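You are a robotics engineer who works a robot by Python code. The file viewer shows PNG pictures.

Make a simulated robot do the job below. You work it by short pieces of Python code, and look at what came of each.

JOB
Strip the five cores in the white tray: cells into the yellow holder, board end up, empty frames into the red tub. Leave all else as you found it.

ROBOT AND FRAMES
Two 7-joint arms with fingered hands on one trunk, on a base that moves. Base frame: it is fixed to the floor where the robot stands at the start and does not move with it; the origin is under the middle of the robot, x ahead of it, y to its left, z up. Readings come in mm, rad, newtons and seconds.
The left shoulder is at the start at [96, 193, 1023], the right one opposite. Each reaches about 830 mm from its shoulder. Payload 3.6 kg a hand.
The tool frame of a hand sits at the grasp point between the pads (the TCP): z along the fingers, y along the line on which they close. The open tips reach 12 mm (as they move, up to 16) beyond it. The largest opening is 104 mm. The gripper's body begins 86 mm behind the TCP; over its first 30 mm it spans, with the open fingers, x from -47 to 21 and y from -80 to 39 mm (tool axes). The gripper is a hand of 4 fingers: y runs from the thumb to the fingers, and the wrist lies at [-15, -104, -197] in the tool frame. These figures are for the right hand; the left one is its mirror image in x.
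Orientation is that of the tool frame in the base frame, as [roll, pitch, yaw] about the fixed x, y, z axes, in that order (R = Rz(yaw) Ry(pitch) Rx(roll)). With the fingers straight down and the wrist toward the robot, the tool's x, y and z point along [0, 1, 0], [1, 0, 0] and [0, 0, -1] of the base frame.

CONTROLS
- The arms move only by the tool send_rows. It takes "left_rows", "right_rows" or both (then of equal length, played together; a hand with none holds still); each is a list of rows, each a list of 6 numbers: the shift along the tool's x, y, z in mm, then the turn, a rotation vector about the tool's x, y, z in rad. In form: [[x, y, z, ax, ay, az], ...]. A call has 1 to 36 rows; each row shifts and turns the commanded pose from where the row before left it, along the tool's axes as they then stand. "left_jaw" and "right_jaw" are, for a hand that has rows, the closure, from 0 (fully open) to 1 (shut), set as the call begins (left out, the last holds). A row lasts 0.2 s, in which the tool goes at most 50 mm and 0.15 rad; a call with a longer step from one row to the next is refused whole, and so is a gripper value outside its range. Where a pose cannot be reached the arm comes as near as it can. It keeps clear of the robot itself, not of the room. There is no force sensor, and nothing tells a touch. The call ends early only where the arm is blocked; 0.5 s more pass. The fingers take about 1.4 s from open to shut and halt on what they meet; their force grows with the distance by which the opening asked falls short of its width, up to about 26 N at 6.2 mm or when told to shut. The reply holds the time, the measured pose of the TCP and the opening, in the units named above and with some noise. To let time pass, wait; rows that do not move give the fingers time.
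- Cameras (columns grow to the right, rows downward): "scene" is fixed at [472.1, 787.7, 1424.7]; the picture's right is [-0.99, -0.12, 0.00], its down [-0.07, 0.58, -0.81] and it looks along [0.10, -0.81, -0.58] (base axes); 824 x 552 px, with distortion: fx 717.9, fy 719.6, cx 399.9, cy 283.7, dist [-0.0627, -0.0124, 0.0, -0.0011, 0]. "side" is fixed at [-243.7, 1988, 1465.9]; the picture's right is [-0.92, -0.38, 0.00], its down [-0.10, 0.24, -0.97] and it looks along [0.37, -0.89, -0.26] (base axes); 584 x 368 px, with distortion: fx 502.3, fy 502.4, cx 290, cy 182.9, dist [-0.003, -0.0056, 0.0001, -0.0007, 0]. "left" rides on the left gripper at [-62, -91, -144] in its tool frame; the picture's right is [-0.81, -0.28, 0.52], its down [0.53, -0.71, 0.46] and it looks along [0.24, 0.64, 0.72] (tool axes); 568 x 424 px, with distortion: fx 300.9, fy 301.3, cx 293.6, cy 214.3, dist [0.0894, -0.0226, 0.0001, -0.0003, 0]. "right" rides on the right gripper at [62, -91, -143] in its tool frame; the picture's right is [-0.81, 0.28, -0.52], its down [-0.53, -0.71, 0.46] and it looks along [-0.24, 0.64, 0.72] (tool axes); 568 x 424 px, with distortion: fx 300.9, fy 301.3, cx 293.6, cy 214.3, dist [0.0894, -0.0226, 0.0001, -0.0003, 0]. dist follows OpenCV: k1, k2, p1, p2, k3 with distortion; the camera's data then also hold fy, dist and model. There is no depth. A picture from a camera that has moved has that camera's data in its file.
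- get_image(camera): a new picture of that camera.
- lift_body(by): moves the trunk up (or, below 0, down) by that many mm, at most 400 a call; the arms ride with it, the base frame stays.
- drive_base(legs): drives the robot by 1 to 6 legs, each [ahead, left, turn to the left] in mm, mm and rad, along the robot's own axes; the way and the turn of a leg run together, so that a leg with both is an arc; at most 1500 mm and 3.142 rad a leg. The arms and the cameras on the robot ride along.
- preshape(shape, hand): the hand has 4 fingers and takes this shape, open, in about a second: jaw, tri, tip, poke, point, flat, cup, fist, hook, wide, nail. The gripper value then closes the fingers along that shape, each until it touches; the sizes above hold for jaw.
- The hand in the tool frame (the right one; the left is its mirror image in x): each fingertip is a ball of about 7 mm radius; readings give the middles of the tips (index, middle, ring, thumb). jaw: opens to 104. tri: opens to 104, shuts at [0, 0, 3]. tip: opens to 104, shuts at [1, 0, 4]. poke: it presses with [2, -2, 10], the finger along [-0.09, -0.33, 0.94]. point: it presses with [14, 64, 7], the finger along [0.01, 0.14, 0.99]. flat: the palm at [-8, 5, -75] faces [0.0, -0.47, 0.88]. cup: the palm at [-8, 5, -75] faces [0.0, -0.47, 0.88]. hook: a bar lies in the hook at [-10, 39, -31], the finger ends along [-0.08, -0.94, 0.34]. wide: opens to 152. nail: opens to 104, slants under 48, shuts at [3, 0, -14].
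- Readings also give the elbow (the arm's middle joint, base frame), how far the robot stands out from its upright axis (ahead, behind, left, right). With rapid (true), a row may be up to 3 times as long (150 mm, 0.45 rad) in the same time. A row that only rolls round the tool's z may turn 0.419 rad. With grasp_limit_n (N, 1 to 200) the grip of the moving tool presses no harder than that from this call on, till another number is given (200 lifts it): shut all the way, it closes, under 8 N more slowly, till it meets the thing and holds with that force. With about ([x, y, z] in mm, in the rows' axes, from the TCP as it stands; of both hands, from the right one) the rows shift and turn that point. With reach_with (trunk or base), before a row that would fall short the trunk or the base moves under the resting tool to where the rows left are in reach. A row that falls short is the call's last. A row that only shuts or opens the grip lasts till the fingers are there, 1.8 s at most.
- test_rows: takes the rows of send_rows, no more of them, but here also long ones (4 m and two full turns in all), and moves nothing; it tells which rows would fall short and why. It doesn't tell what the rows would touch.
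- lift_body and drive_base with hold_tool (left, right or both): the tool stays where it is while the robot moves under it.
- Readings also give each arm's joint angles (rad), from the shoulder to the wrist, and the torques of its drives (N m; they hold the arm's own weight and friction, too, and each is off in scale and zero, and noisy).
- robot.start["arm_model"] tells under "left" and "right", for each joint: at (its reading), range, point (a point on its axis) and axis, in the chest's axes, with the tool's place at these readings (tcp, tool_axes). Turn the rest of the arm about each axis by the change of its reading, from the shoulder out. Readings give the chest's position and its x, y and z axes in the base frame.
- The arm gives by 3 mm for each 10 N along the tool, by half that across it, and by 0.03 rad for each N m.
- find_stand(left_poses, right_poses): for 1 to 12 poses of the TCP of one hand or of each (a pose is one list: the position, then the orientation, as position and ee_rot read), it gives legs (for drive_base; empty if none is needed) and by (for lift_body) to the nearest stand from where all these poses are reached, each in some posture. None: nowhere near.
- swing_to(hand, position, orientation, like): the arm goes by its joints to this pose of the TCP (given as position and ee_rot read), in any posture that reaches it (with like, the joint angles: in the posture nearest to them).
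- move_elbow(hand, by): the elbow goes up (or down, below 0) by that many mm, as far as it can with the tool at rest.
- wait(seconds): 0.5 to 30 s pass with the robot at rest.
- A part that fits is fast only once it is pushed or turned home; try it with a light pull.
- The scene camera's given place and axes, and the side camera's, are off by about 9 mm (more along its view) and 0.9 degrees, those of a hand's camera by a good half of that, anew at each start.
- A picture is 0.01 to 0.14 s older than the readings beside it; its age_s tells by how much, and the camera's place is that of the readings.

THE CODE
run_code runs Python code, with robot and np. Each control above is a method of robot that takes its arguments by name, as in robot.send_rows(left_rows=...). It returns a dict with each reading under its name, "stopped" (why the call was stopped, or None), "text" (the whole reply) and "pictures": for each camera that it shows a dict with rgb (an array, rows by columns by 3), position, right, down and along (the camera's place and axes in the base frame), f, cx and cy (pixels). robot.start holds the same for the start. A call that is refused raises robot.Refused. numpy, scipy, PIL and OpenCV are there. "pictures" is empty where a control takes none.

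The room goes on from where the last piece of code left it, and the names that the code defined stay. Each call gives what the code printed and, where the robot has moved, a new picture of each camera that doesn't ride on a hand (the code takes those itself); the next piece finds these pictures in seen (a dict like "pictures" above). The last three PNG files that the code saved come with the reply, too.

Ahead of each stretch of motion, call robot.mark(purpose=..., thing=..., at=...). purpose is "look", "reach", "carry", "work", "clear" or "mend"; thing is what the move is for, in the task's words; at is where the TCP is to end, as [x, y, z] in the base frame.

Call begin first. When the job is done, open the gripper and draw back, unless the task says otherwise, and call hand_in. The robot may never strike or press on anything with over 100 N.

Request:
begin()

```text
The code runs in /workdir/runs/start0.
clock: 0.0
left_position: [475.4, 57.8, 1026.5]
left_ee_rot: [-3.141, 0.001, 1.572]
left_gripper_width: 103.7
left_shape: jaw
left_fingertips: [[-5.6, 57.8, 2.6], [10.1, 59.1, 4.8], [27.8, 60.0, 0.4], [-0.2, -59.4, 2.4]]
left_joint angles: [2.37, 0.515, -1.019, 2.053, 1.306, -2.011, 1.36]
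left_joint torques: [12.52, 0.01, 4.55, -1.46, -0.57, 0.18, 0.15]
left_elbow: [376.0, 322.7, 1080.3]
right_position: [405.4, -263.8, 964.5]
right_ee_rot: [3.139, 0.002, 1.571]
right_gripper_width: 103.4
right_shape: jaw
right_fingertips: [[6.7, 57.7, 2.5], [-11.7, 59.4, 3.5], [-28.0, 58.6, 0.3], [-0.4, -58.9, 2.2]]
right_joint angles: [1.599, 1.218, -0.225, 2.442, 1.426, -1.892, 0.941]
right_joint torques: [7.37, 4.42, 5.04, -1.37, -0.45, 0.38, 0.08]
right_elbow: [207.3, -483.9, 979.3]
trunk travel left (down, up): [-250.0, 286.0]
robot x, y, heading: [-1.1, -1.3, -0.001]
stands out: [551.0, 292.0, 397.0, 559.0]
chest position: [80.3, -0.4, 1033.9]
chest axes: [[0.8012, 0.0, -0.5984], [0.0, 1.0, 0.0], [0.5984, 0.0, 0.8012]]
at 0 s; pictures: scene, side
```

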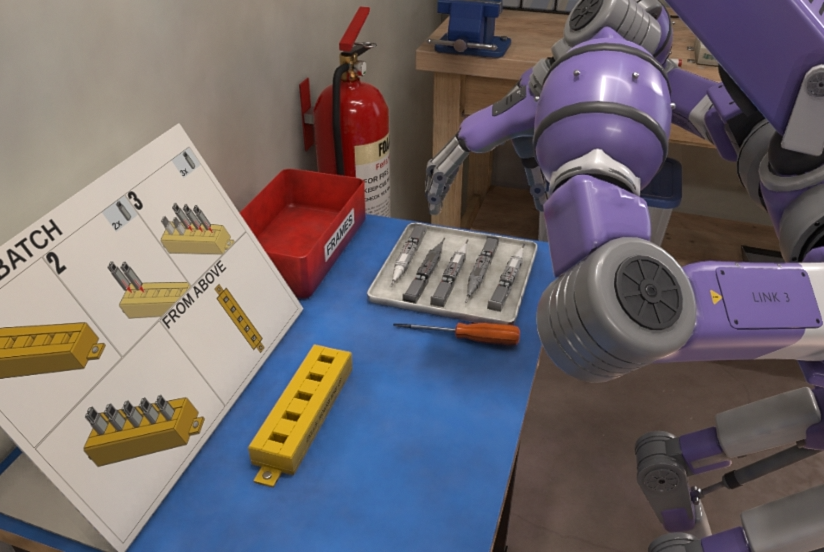

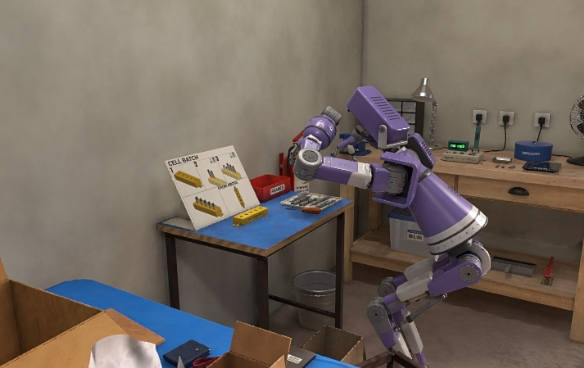

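```python
from PIL import Image
import cv2, json
print(robot.start.keys())
print(robot.start['arm_model'])
pics={}
for c in ['scene','side','left','right']:
    r=robot.get_image(camera=c)
    p=r['pictures'][c]; pics[c]=p
    print(c,{k:v for k,v in p.items() if k!='rgb'})
    Image.fromarray(p['rgb']).save(f'{c}0.png')
print(r['text'])
Image.fromarray(pics['scene']['rgb'][200:370,350:560]).resize((1260,1020),Image.LANCZOS).save('z.png')
Image.fromarray(pics['left']['rgb']).resize((1136,848),Image.LANCZOS).save('left0.png')
Image.fromarray(pics['right']['rgb']).resize((1136,848),Image.LANCZOS).save('right0.png')
```

```text
dict_keys(['stopped', 'text', 'clock', 'left_position', 'left_ee_rot', 'left_gripper_width', 'left_shape', 'left_fingertips', 'left_joint angles', 'left_joint torques', 'left_elbow', 'right_position', 'right_ee_rot', 'right_gripper_width', 'right_shape', 'right_fingertips', 'right_joint angles', 'right_joint torques', 'right_elbow', 'trunk travel left (down, up)', 'robot x, y, heading', 'stands out', 'chest position', 'chest axes', 'pictures', 'arm_model'])
{'left': {'at': [2.37016, 0.51557, -1.01875, 2.05216, 1.30498, -2.0101, 1.35891], 'range': [[-1.15192, 2.96706], [-0.40143, 2.56563], [-2.56563, 2.56563], [0.03491, 2.51327], [-2.86234, 2.86234], [-2.00713, 2.00713], [-3.00197, 3.00197]], 'point': [[20.0, 124.6, 0.0], [20.0, 192.6, 0.0], [76.8, 238.8, 58.4], [206.8, 324.8, 214.0], [188.7, 246.0, 267.0], [119.2, 72.7, 326.1], [172.0, 72.7, 310.7]], 'axis': [[0.0, -1.0, 0.0], [-0.7169, 0.0, 0.6971], [-0.6065, -0.493, -0.6237], [0.7907, -0.4563, -0.4082], [0.3547, 0.8848, -0.302], [-0.2738, -0.2106, -0.9385], [-0.96, -0.0002, 0.2801]], 'slides': [False, False, False, False, False, False, False], 'tcp': [320.9, 57.8, 230.5], 'tool_axes': [[-0.0002, 1.0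, -0.0002], [0.8014, 0.0003, 0.5981], [0.5981, 0.0, -0.8014]]}, 'right': {'at': [1.59959, 1.21737, -0.22567, 2.44241, 1.42558, -1.89176, 0.94143], 'range': [[-1.15192, 2.96706], [-0.40143, 2.56563], [-2.56563, 2.56563], [0.03491, 2.51327], [-2.86234, 2.86234], [-2.00713, 2.00713], [-3.00197, 3.00197]], 'point': [[20.0, -124.6, 0.0], [20.0, -192.6, 0.0], [52.4, -280.4, 0.9], [133.2, -483.1, 31.7], [130.2, -428.2, 111.2], [101.2, -277.8, 233.3], [154.0, -277.8, 218.0]], 'axis': [[0.0, -1.0, 0.0], [0.0288, 0.0, -0.9996], [0.346, -0.9382, 0.01], [-0.9205, -0.3373, 0.1973], [-0.1478, 0.7679, 0.6233], [0.2248, -0.5876, 0.7773], [0.9606, -0.0003, -0.278]], 'slides': [False, False, False, False, False, False, False], 'tcp': [303.1, -262.9, 138.1], 'tool_axes': [[-0.0001, 1.0, -0.0013], [0.8001, 0.0008, 0.5998], [0.5998, -0.001, -0.8001]]}}
scene {'position': array([ 472.1,  787.7, 1424.7]), 'right': array([-0.9922, -0.1245,  0.    ]), 'down': array([-0.0724,  0.5768, -0.8137]), 'along': array([ 0.1013, -0.8073, -0.5813]), 'f': 717.9, 'cx': 399.9, 'cy': 283.7, 'fy': 719.6, 'dist': array([-0.0627, -0.0124,  0.    , -0.0011,  0.    ]), 'model': 'radial', 'age_s': 0.036}
side {'position': array([-243.7, 1988. , 1465.9]), 'right': array([-0.9247, -0.3806,  0.    ]), 'down': array([-0.0979,  0.238 , -0.9663]), 'along': array([ 0.3678, -0.8936, -0.2573]), 'f': 502.3, 'cx': 290.0, 'cy': 182.9, 'fy': 502.4, 'dist': array([-0.003 , -0.0056,  0.0001, -0.0007,  0.    ]), 'model': 'radial', 'age_s': 0.033}
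left {'position': array([ 384.6,   -4.9, 1171. ]), 'right': array([-0.2736, -0.8105, -0.5178]), 'down': array([-0.713 ,  0.5323, -0.4565]), 'along': array([ 0.6456,  0.2443, -0.7235]), 'f': 300.9, 'cx': 293.6, 'cy': 214.3, 'fy': 301.3, 'dist': array([ 0.0894, -0.0226,  0.0001, -0.0003,  0.    ]), 'model': 'radial', 'age_s': 0.048}
right {'position': array([ 313.7, -200.3, 1107.1]), 'right': array([ 0.2757, -0.8099,  0.5178]), 'down': array([-0.7118, -0.534 , -0.4563]), 'along': array([ 0.6461, -0.2426, -0.7237]), 'f': 300.9, 'cx': 293.6, 'cy': 214.3, 'fy': 301.3, 'dist': array([ 0.0894, -0.0226,  0.0001, -0.0003,  0.    ]), 'model': 'radial', 'age_s': 0.041}
taken
at 0 s; pictures: z.png, left0.png, right0.png
```

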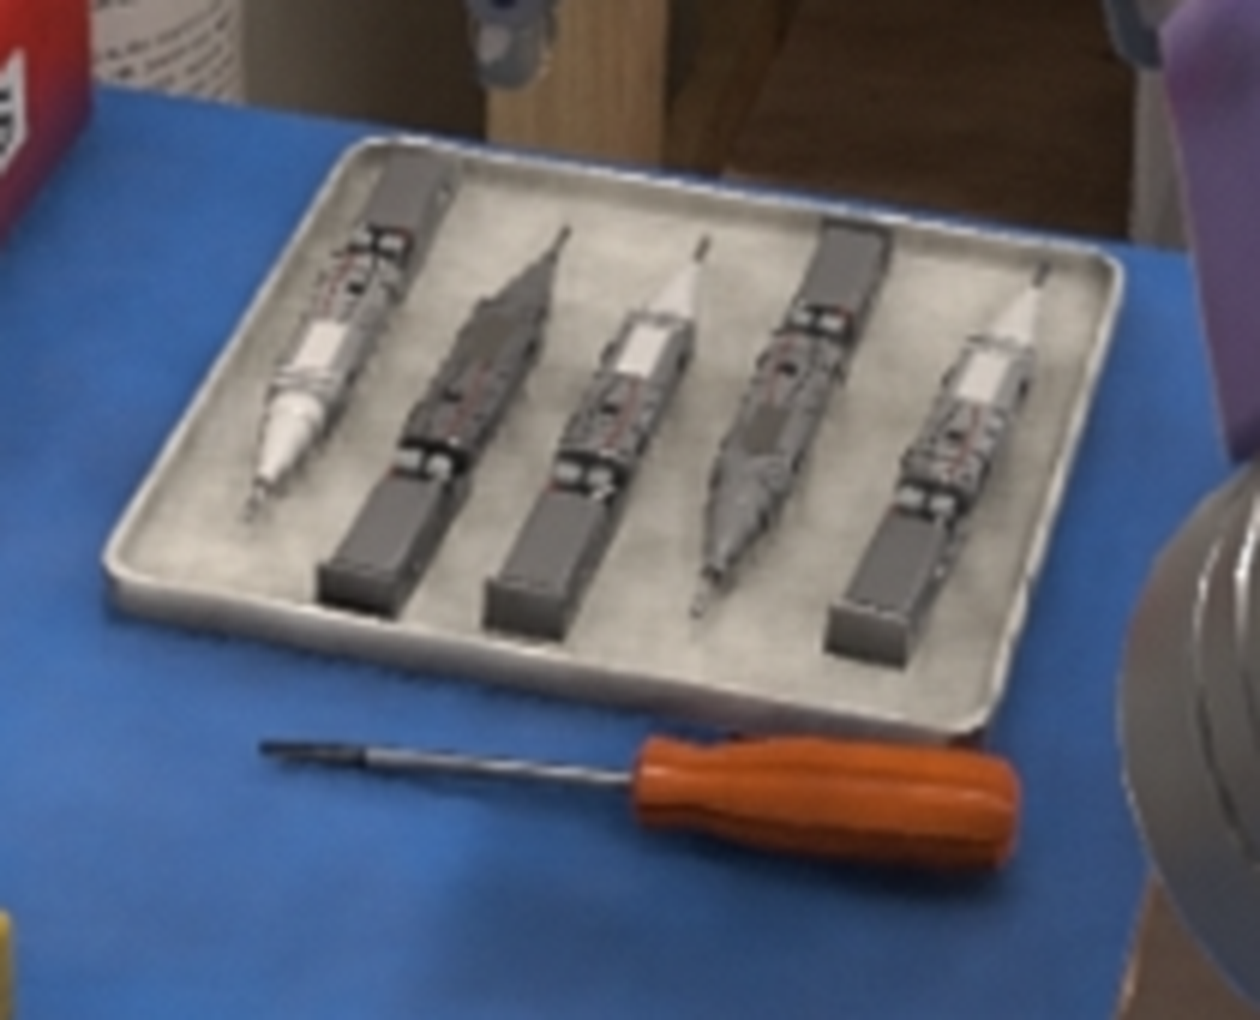

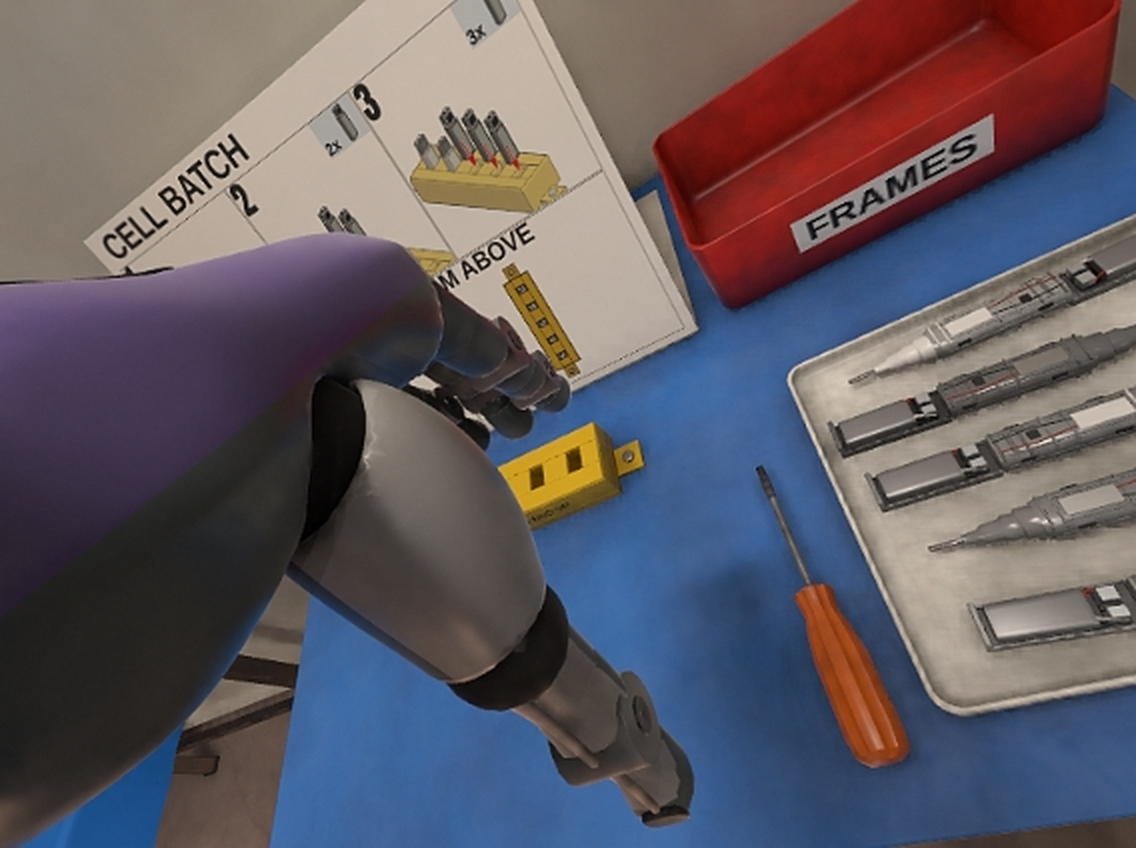

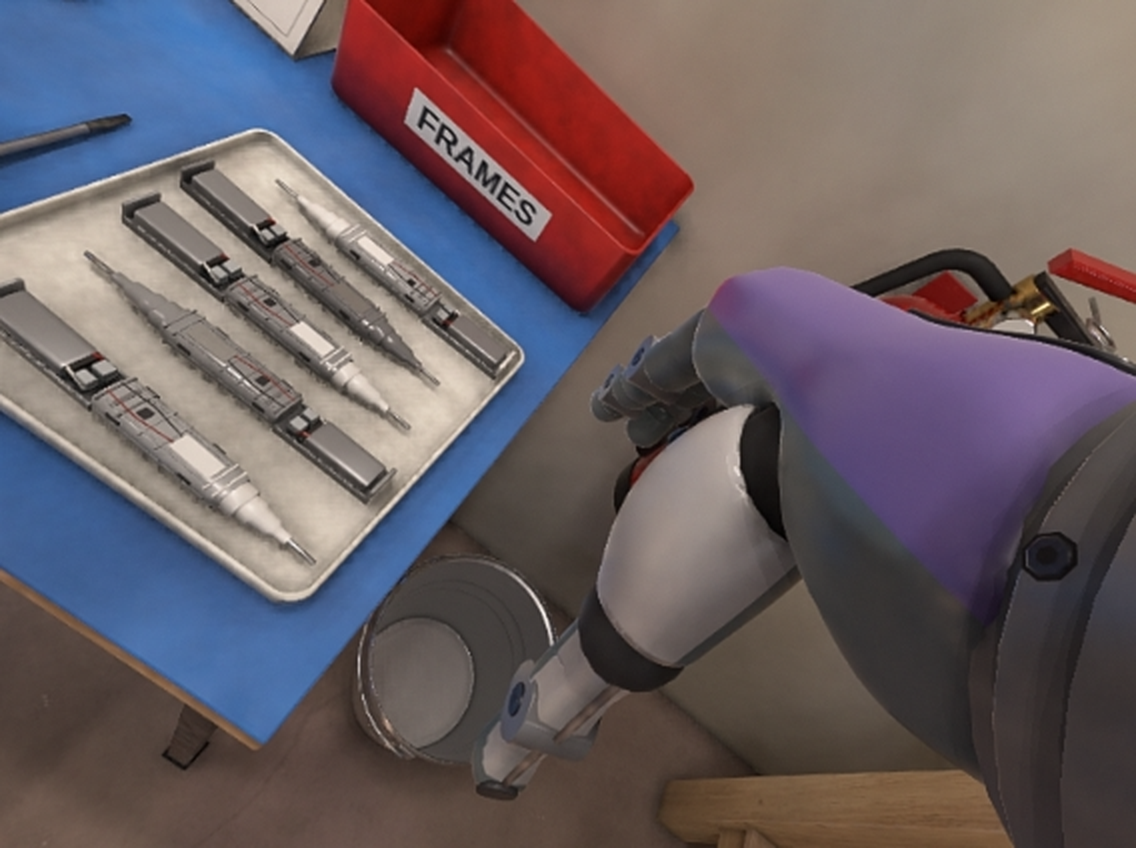

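```python
def crop(p,x0,y0,x1,y1,s,name):
    im=Image.fromarray(p['rgb'][y0:y1,x0:x1]).resize((int((x1-x0)*s),int((y1-y0)*s)),Image.BICUBIC); im.save(name)
crop(pics['scene'],0,110,380,552,3,'a.png')
crop(pics['right'],0,50,280,310,5,'b.png')
crop(pics['left'],390,100,568,360,5,'c.png')
```

```text
at 0 s; pictures: a.png, b.png, c.png
```

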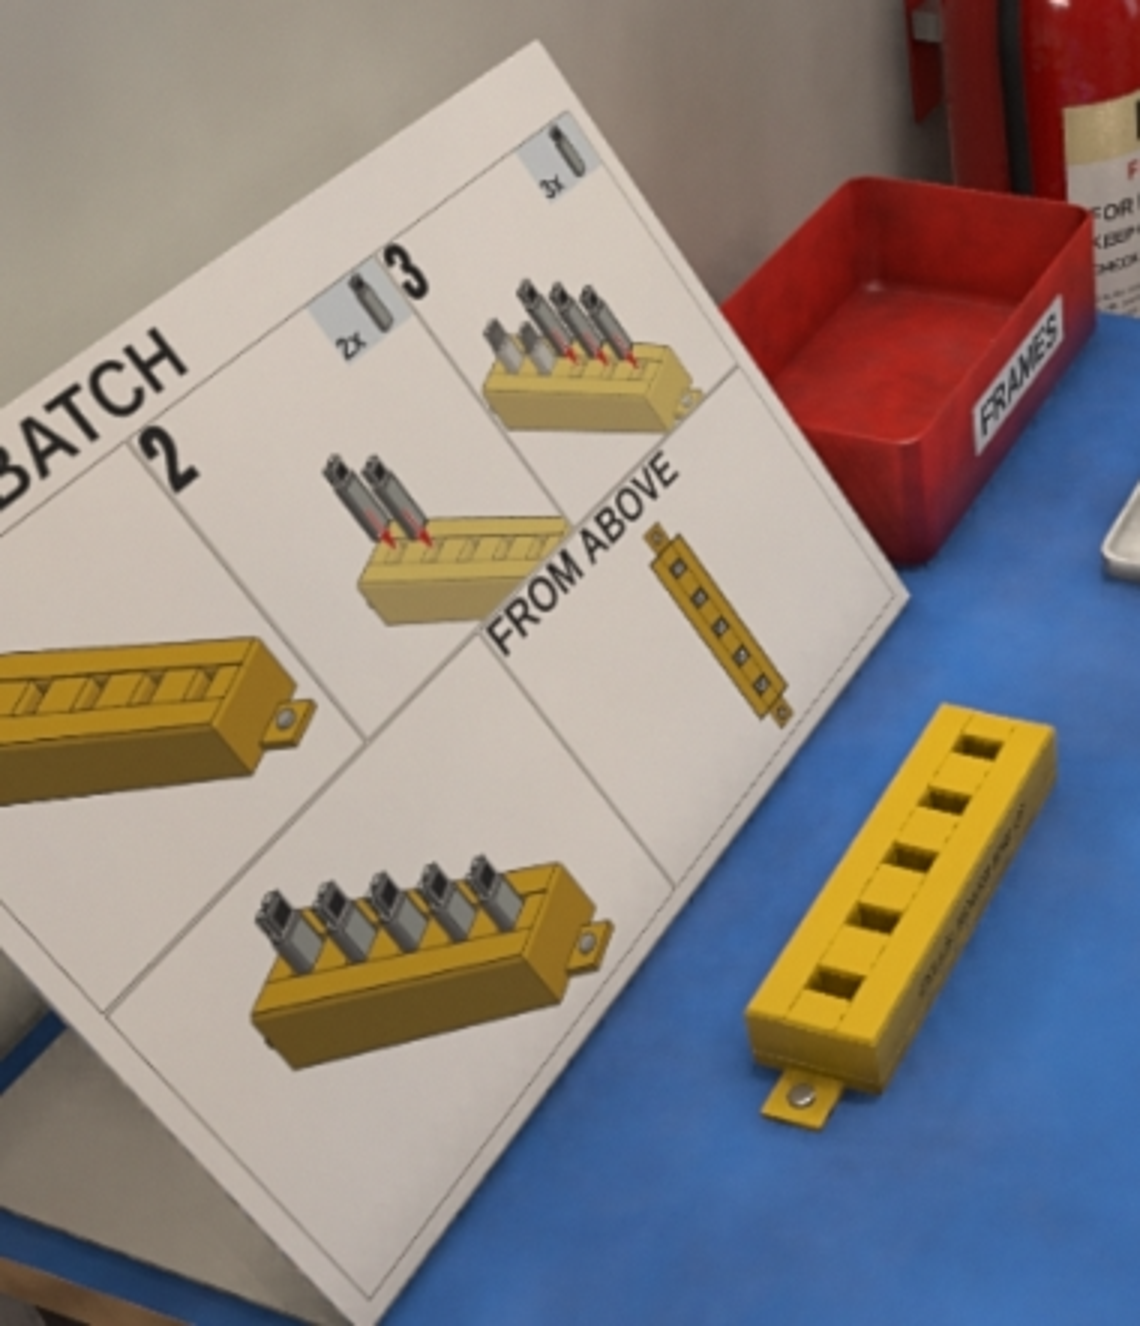

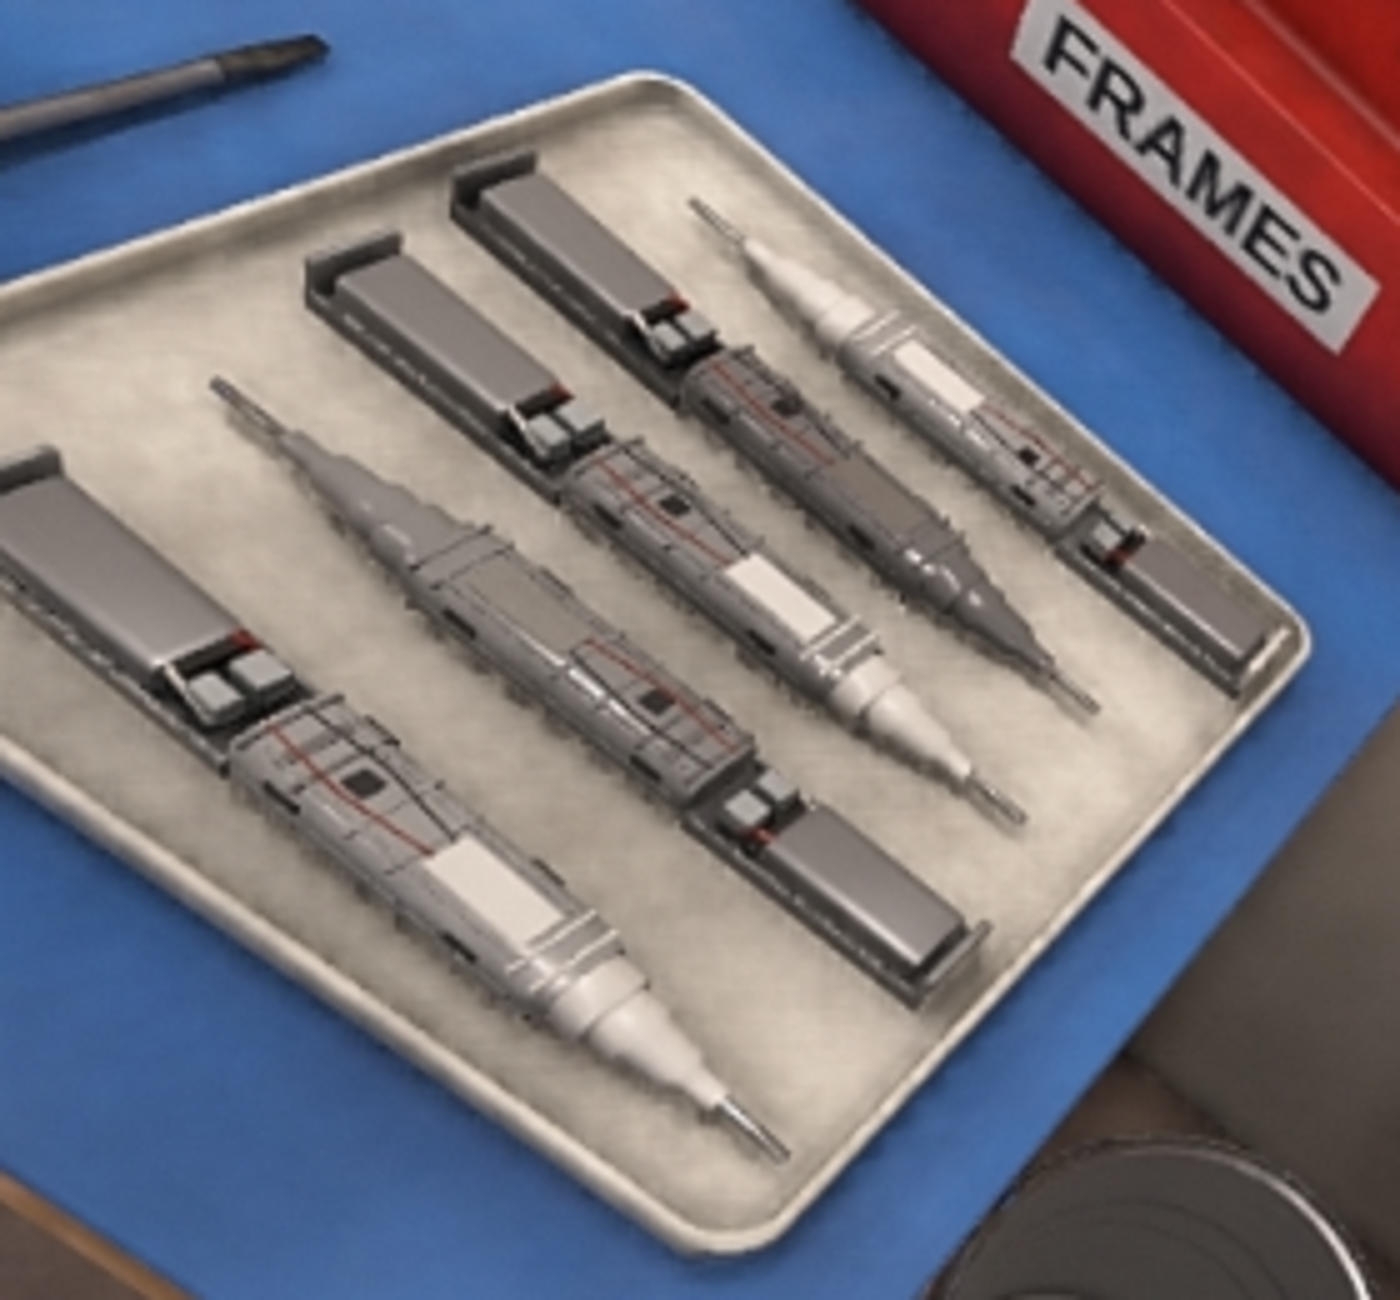

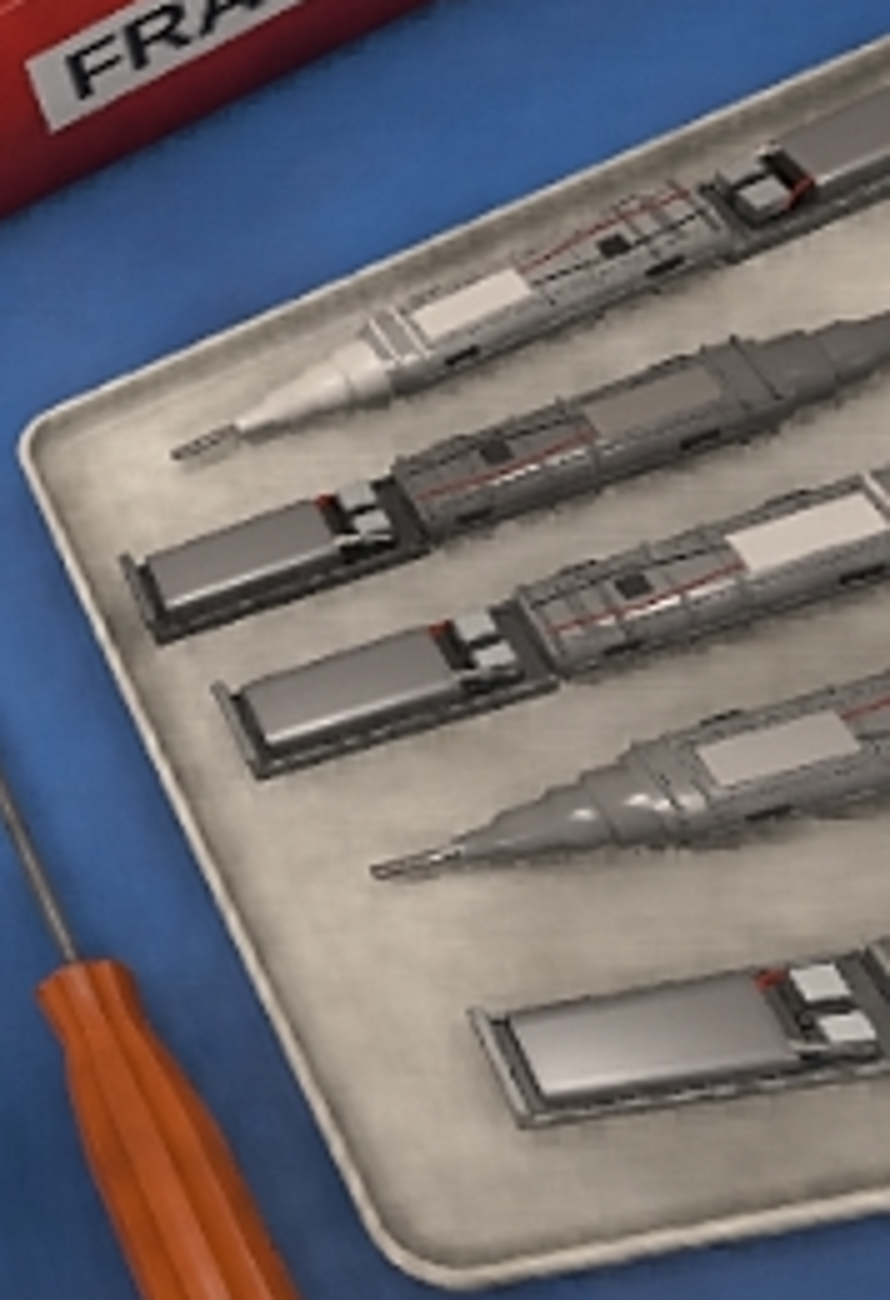

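```python
from scipy.spatial.transform import Rotation as Rot
from scipy.optimize import least_squares
np.set_printoptions(precision=2,suppress=True,linewidth=160)
def Kof(p): return np.array([[p['f'],0,p['cx']],[0,p['fy'],p['cy']],[0,0,1.]])
def Rof(p):
    M=np.array([p['right'],p['down'],p['along']]).T
    U,_,V=np.linalg.svd(M); return U@V
def ray(p,uv):
    n=cv2.undistortPointsIter(np.array([[uv]],float),Kof(p),np.array(p['dist'],float),None,None,(3,50,1e-9))[0,0]
    d=Rof(p)@np.array([n[0],n[1],1.]); return np.array(p['position'],float),d/np.linalg.norm(d)
def proj(p,X):
    X=np.atleast_2d(X).astype(float)
    c=(X-p['position'])@Rof(p)
    x=c[:,0]/c[:,2]; y=c[:,1]/c[:,2]; r2=x*x+y*y
    k1,k2,p1,p2,k3=p['dist']
    f=1+k1*r2+k2*r2*r2+k3*r2**3
    xd=x*f+2*p1*x*y+p2*(r2+2*x*x); yd=y*f+p1*(r2+2*y*y)+2*p2*x*y
    return np.stack([p['f']*xd+p['cx'],p['fy']*yd+p['cy']],1)
def onz(p,uv,z):
    o,d=ray(p,uv); return o+d*(z-o[2])/d[2]
def tri(obs):
    A=np.zeros((3,3));b=np.zeros(3);rs=[]
    for p,uv in obs:
        o,d=ray(p,uv);M=np.eye(3)-np.outer(d,d);A+=M;b+=M@o;rs.append((o,M))
    X=np.linalg.solve(A,b); return X,np.array([np.linalg.norm(M@(X-o)) for o,M in rs])
def cp(x0,y0,s): return lambda X,Y:(x0+(X+.5)/s-.5,y0+(Y+.5)/s-.5)
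S=cp(350,200,6);Rr=cp(0,50,5);Ll=cp(390,100,5);L2=cp(0,0,2);Sa=cp(0,110,3)
P=pics
pts={'At':[('right',Rr(788,1158)),('scene',S(1045,268))],
'Bt':[('right',Rr(213,380)),('left',Ll(372,872)),('scene',S(697,612))],
'Ct':[('right',Rr(1024,820)),('scene',S(703,237))],
'Dt':[('right',Rr(1097,712)),('scene',S(567,228))],
'Et':[('right',Rr(692,200)),('left',Ll(173,457)),('scene',S(250,518))],
'sd':[('right',Rr(328,45)),('left',L2(759,466)),('scene',S(260,748))],
'Cw1':[('right',Rr(307,260)),('left',Ll(243,722)),('scene',S(563,603))],
'Cw2':[('right',Rr(398,235)),('left',Ll(215,682)),('scene',S(485,585))],
'Dw2':[('right',Rr(533,155)),('left',Ll(123,555)),('scene',S(318,568))],
'Cchip':[('right',Rr(676,504)),('left',Ll(632,584))],
'Dchip':[('right',Rr(787,403)),('left',Ll(495,451))],
'Echip':[('right',Rr(1028,456)),('left',Ll(613,245))],
'h5':[('left',L2(574,459)),('scene',Sa(979,747))],
'h4':[('left',L2(537,476)),('scene',Sa(945,800))],
}
for k,v in pts.items():
    X,e=tri([(P[c],uv) for c,uv in v]); print(k,X,e)
```

```text
At [ 405.57 -197.37  815.39] [10.12 10.12]
Bt [492.44 -37.51 812.88] [ 4.69  8.39 12.47]
Ct [ 493.25 -199.09  817.07] [7.31 7.31]
Dt [ 529.1  -199.41  817.02] [6.91 6.91]
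Et [600.65 -60.31 815.99] [ 3.41  9.59 11.28]
sd [589.15  13.04 802.94] [ 4.26  9.32 11.48]
Cw1 [525.63 -32.55 819.1 ] [ 1.88 13.55 14.8 ]
Cw2 [541.96 -35.61 818.34] [ 3.68  9.27 11.77]
Dw2 [581.31 -36.56 819.46] [ 3.28  9.73 11.27]
Cchip [ 525.85 -109.39  818.92] [2.28 2.28]
Dchip [ 565.85 -109.9   819.56] [2.59 2.59]
Echip [ 594.87 -156.01  820.49] [3.51 3.51]
h5 [655.   128.32 834.41] [9.76 9.76]
h4 [661.64 161.85 834.19] [9.28 9.28]
at 0 s; pictures: none, as the robot has not moved
```

```python
def shot(c,n=6):
    ims=[];ps=[];Rs=[];tp={'left':[],'right':[]};tr={'left':[],'right':[]}
    for i in range(n):
        r=robot.get_image(camera=c);p=r['pictures'][c]
        ims.append(p['rgb'].astype(float));ps.append(p['position']);Rs.append(Rof(p))
    q=dict(p);q['rgb']=np.clip(np.mean(ims,0)+.5,0,255).astype(np.uint8);q['position']=np.mean(ps,0)
    M=Rot.from_matrix(Rs).mean().as_matrix();q['right'],q['down'],q['along']=M.T
    q['cam']=c;q['sd']=np.std(ps,0)
    return q
r=robot.get_image(camera='left');print({k:v for k,v in r.items() if k!='pictures'})
A0={c:shot(c,10) for c in ['scene','side','left','right']}
for c in A0: print(c,A0[c]['position'],A0[c]['sd'])
def ortho(p,x0,x1,y0,y1,z,s,name=None,grid=10):
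    # image: up = +x, right = -y
    xs=x1-(np.arange(int((x1-x0)*s))+.5)/s; ys=y1-(np.arange(int((y1-y0)*s))+.5)/s
    Y,X=np.meshgrid(ys,xs)
    uv=proj(p,np.stack([X.ravel(),Y.ravel(),np.full(X.size,z)],1)).reshape(X.shape+(2,)).astype(np.float32)
    im=cv2.remap(p['rgb'],uv[...,0],uv[...,1],cv2.INTER_CUBIC)
    if grid:
        for x in range(int(np.ceil(x0/grid)*grid),int(x1),grid):
            v=int((x1-x)*s);cv2.line(im,(0,v),(8,v),(255,255,0),1);cv2.putText(im,str(x),(10,v+4),0,.4,(255,255,0),1)
            for y in range(int(np.ceil(y0/grid)*grid),int(y1),grid):
                cv2.circle(im,(int((y1-y)*s),v),1,(0,255,0),-1)
        for y in range(int(np.ceil(y0/grid)*grid),int(y1),grid):
            u=int((y1-y)*s);cv2.line(im,(u,0),(u,8),(255,255,0),1);cv2.putText(im,str(y),(u-14,20),0,.4,(255,255,0),1)
    if name: Image.fromarray(im).save(name)
    return im
ortho(A0['right'],410,640,-260,0,817,5,'a.png');ortho(A0['left'],410,640,-260,0,817,5,'b.png');ortho(A0['scene'],390,620,-260,0,817,5,'c.png')
```

```text
{'stopped': None, 'text': 'taken', 'taken': ''}
scene [ 472.1  787.7 1424.7] [0. 0. 0.]
side [-243.7 1988.  1465.9] [0. 0. 0.]
left [ 384.6   -4.9 1171. ] [0. 0. 0.]
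right [ 313.7 -200.3 1107.1] [0. 0. 0.]
at 0 s; pictures: a.png, b.png, c.png
```

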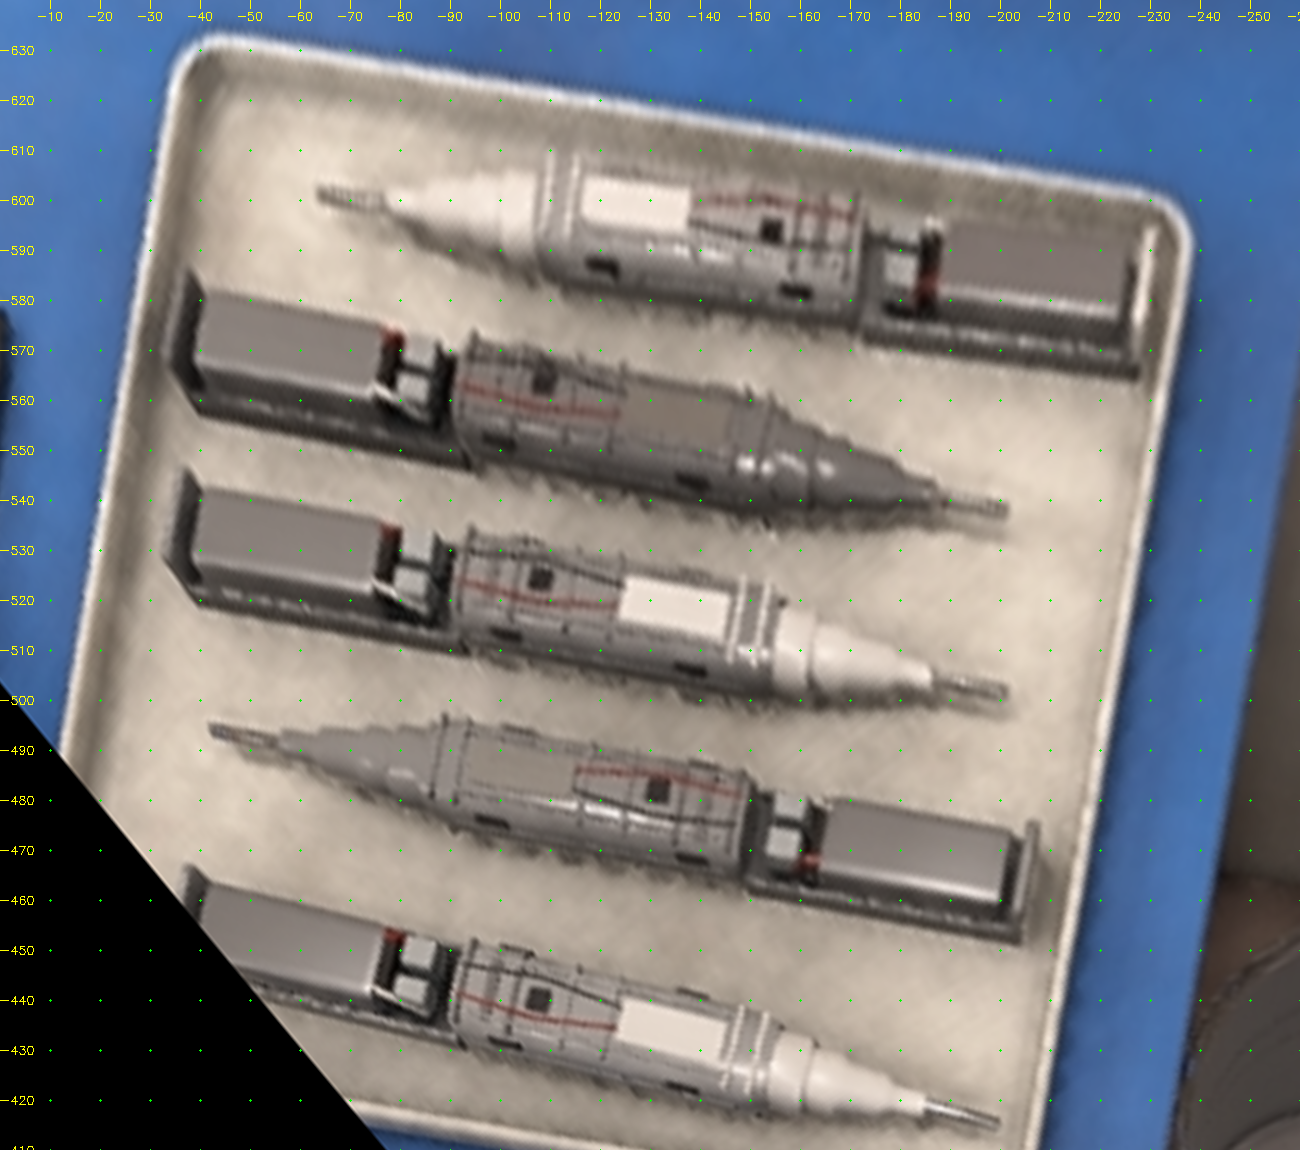

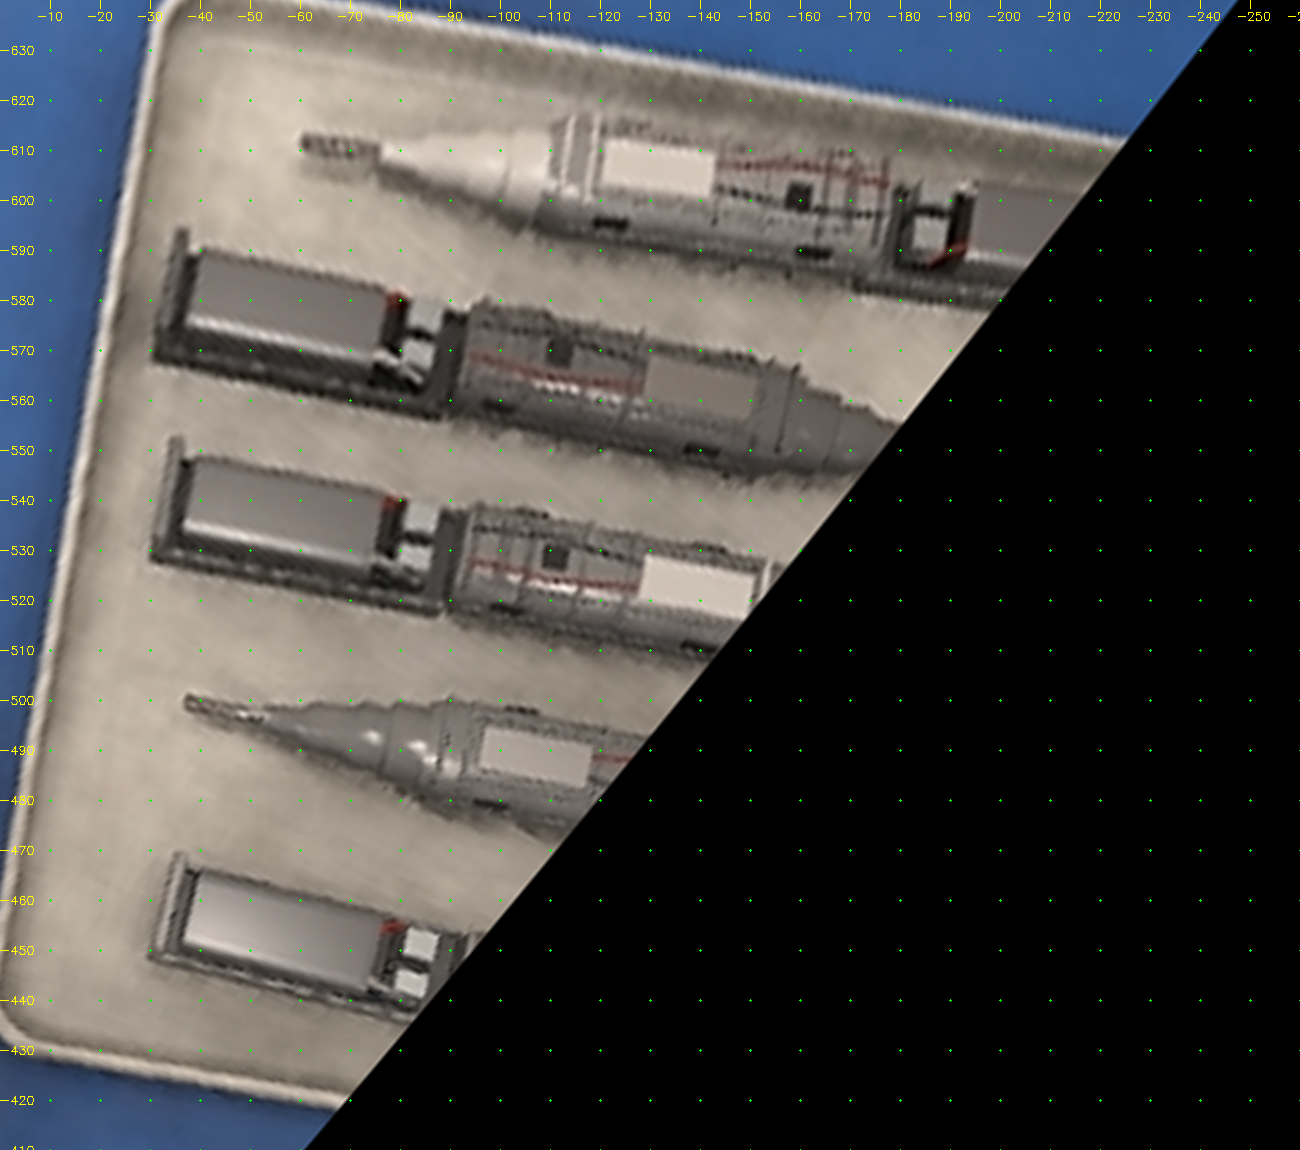

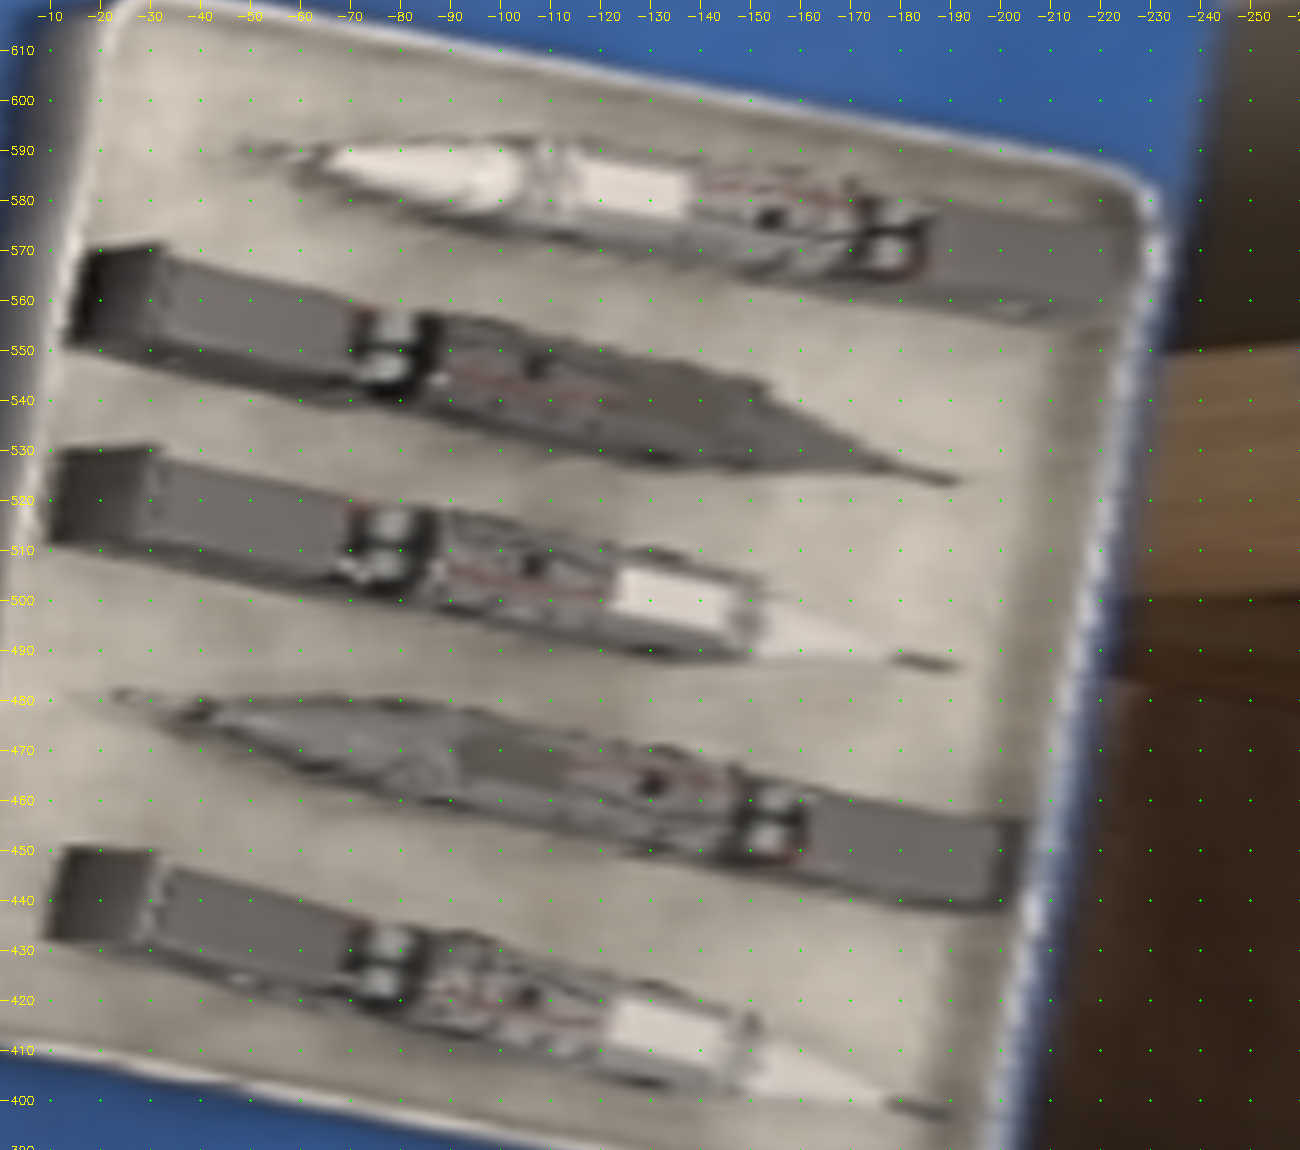

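```python
crop(A0['scene'],400,0,700,260,4,'a.png')
crop(A0['right'],0,125,160,290,8,'b.png')
im1=ortho(A0['left'],600,720,80,200,832,5);im2=ortho(A0['scene'],600,720,80,320,832,5)
Image.fromarray(np.vstack([np.hstack([im1*0,im1]),im2])).save('c.png')
```

```text
at 0 s; pictures: a.png, b.png, c.png
```

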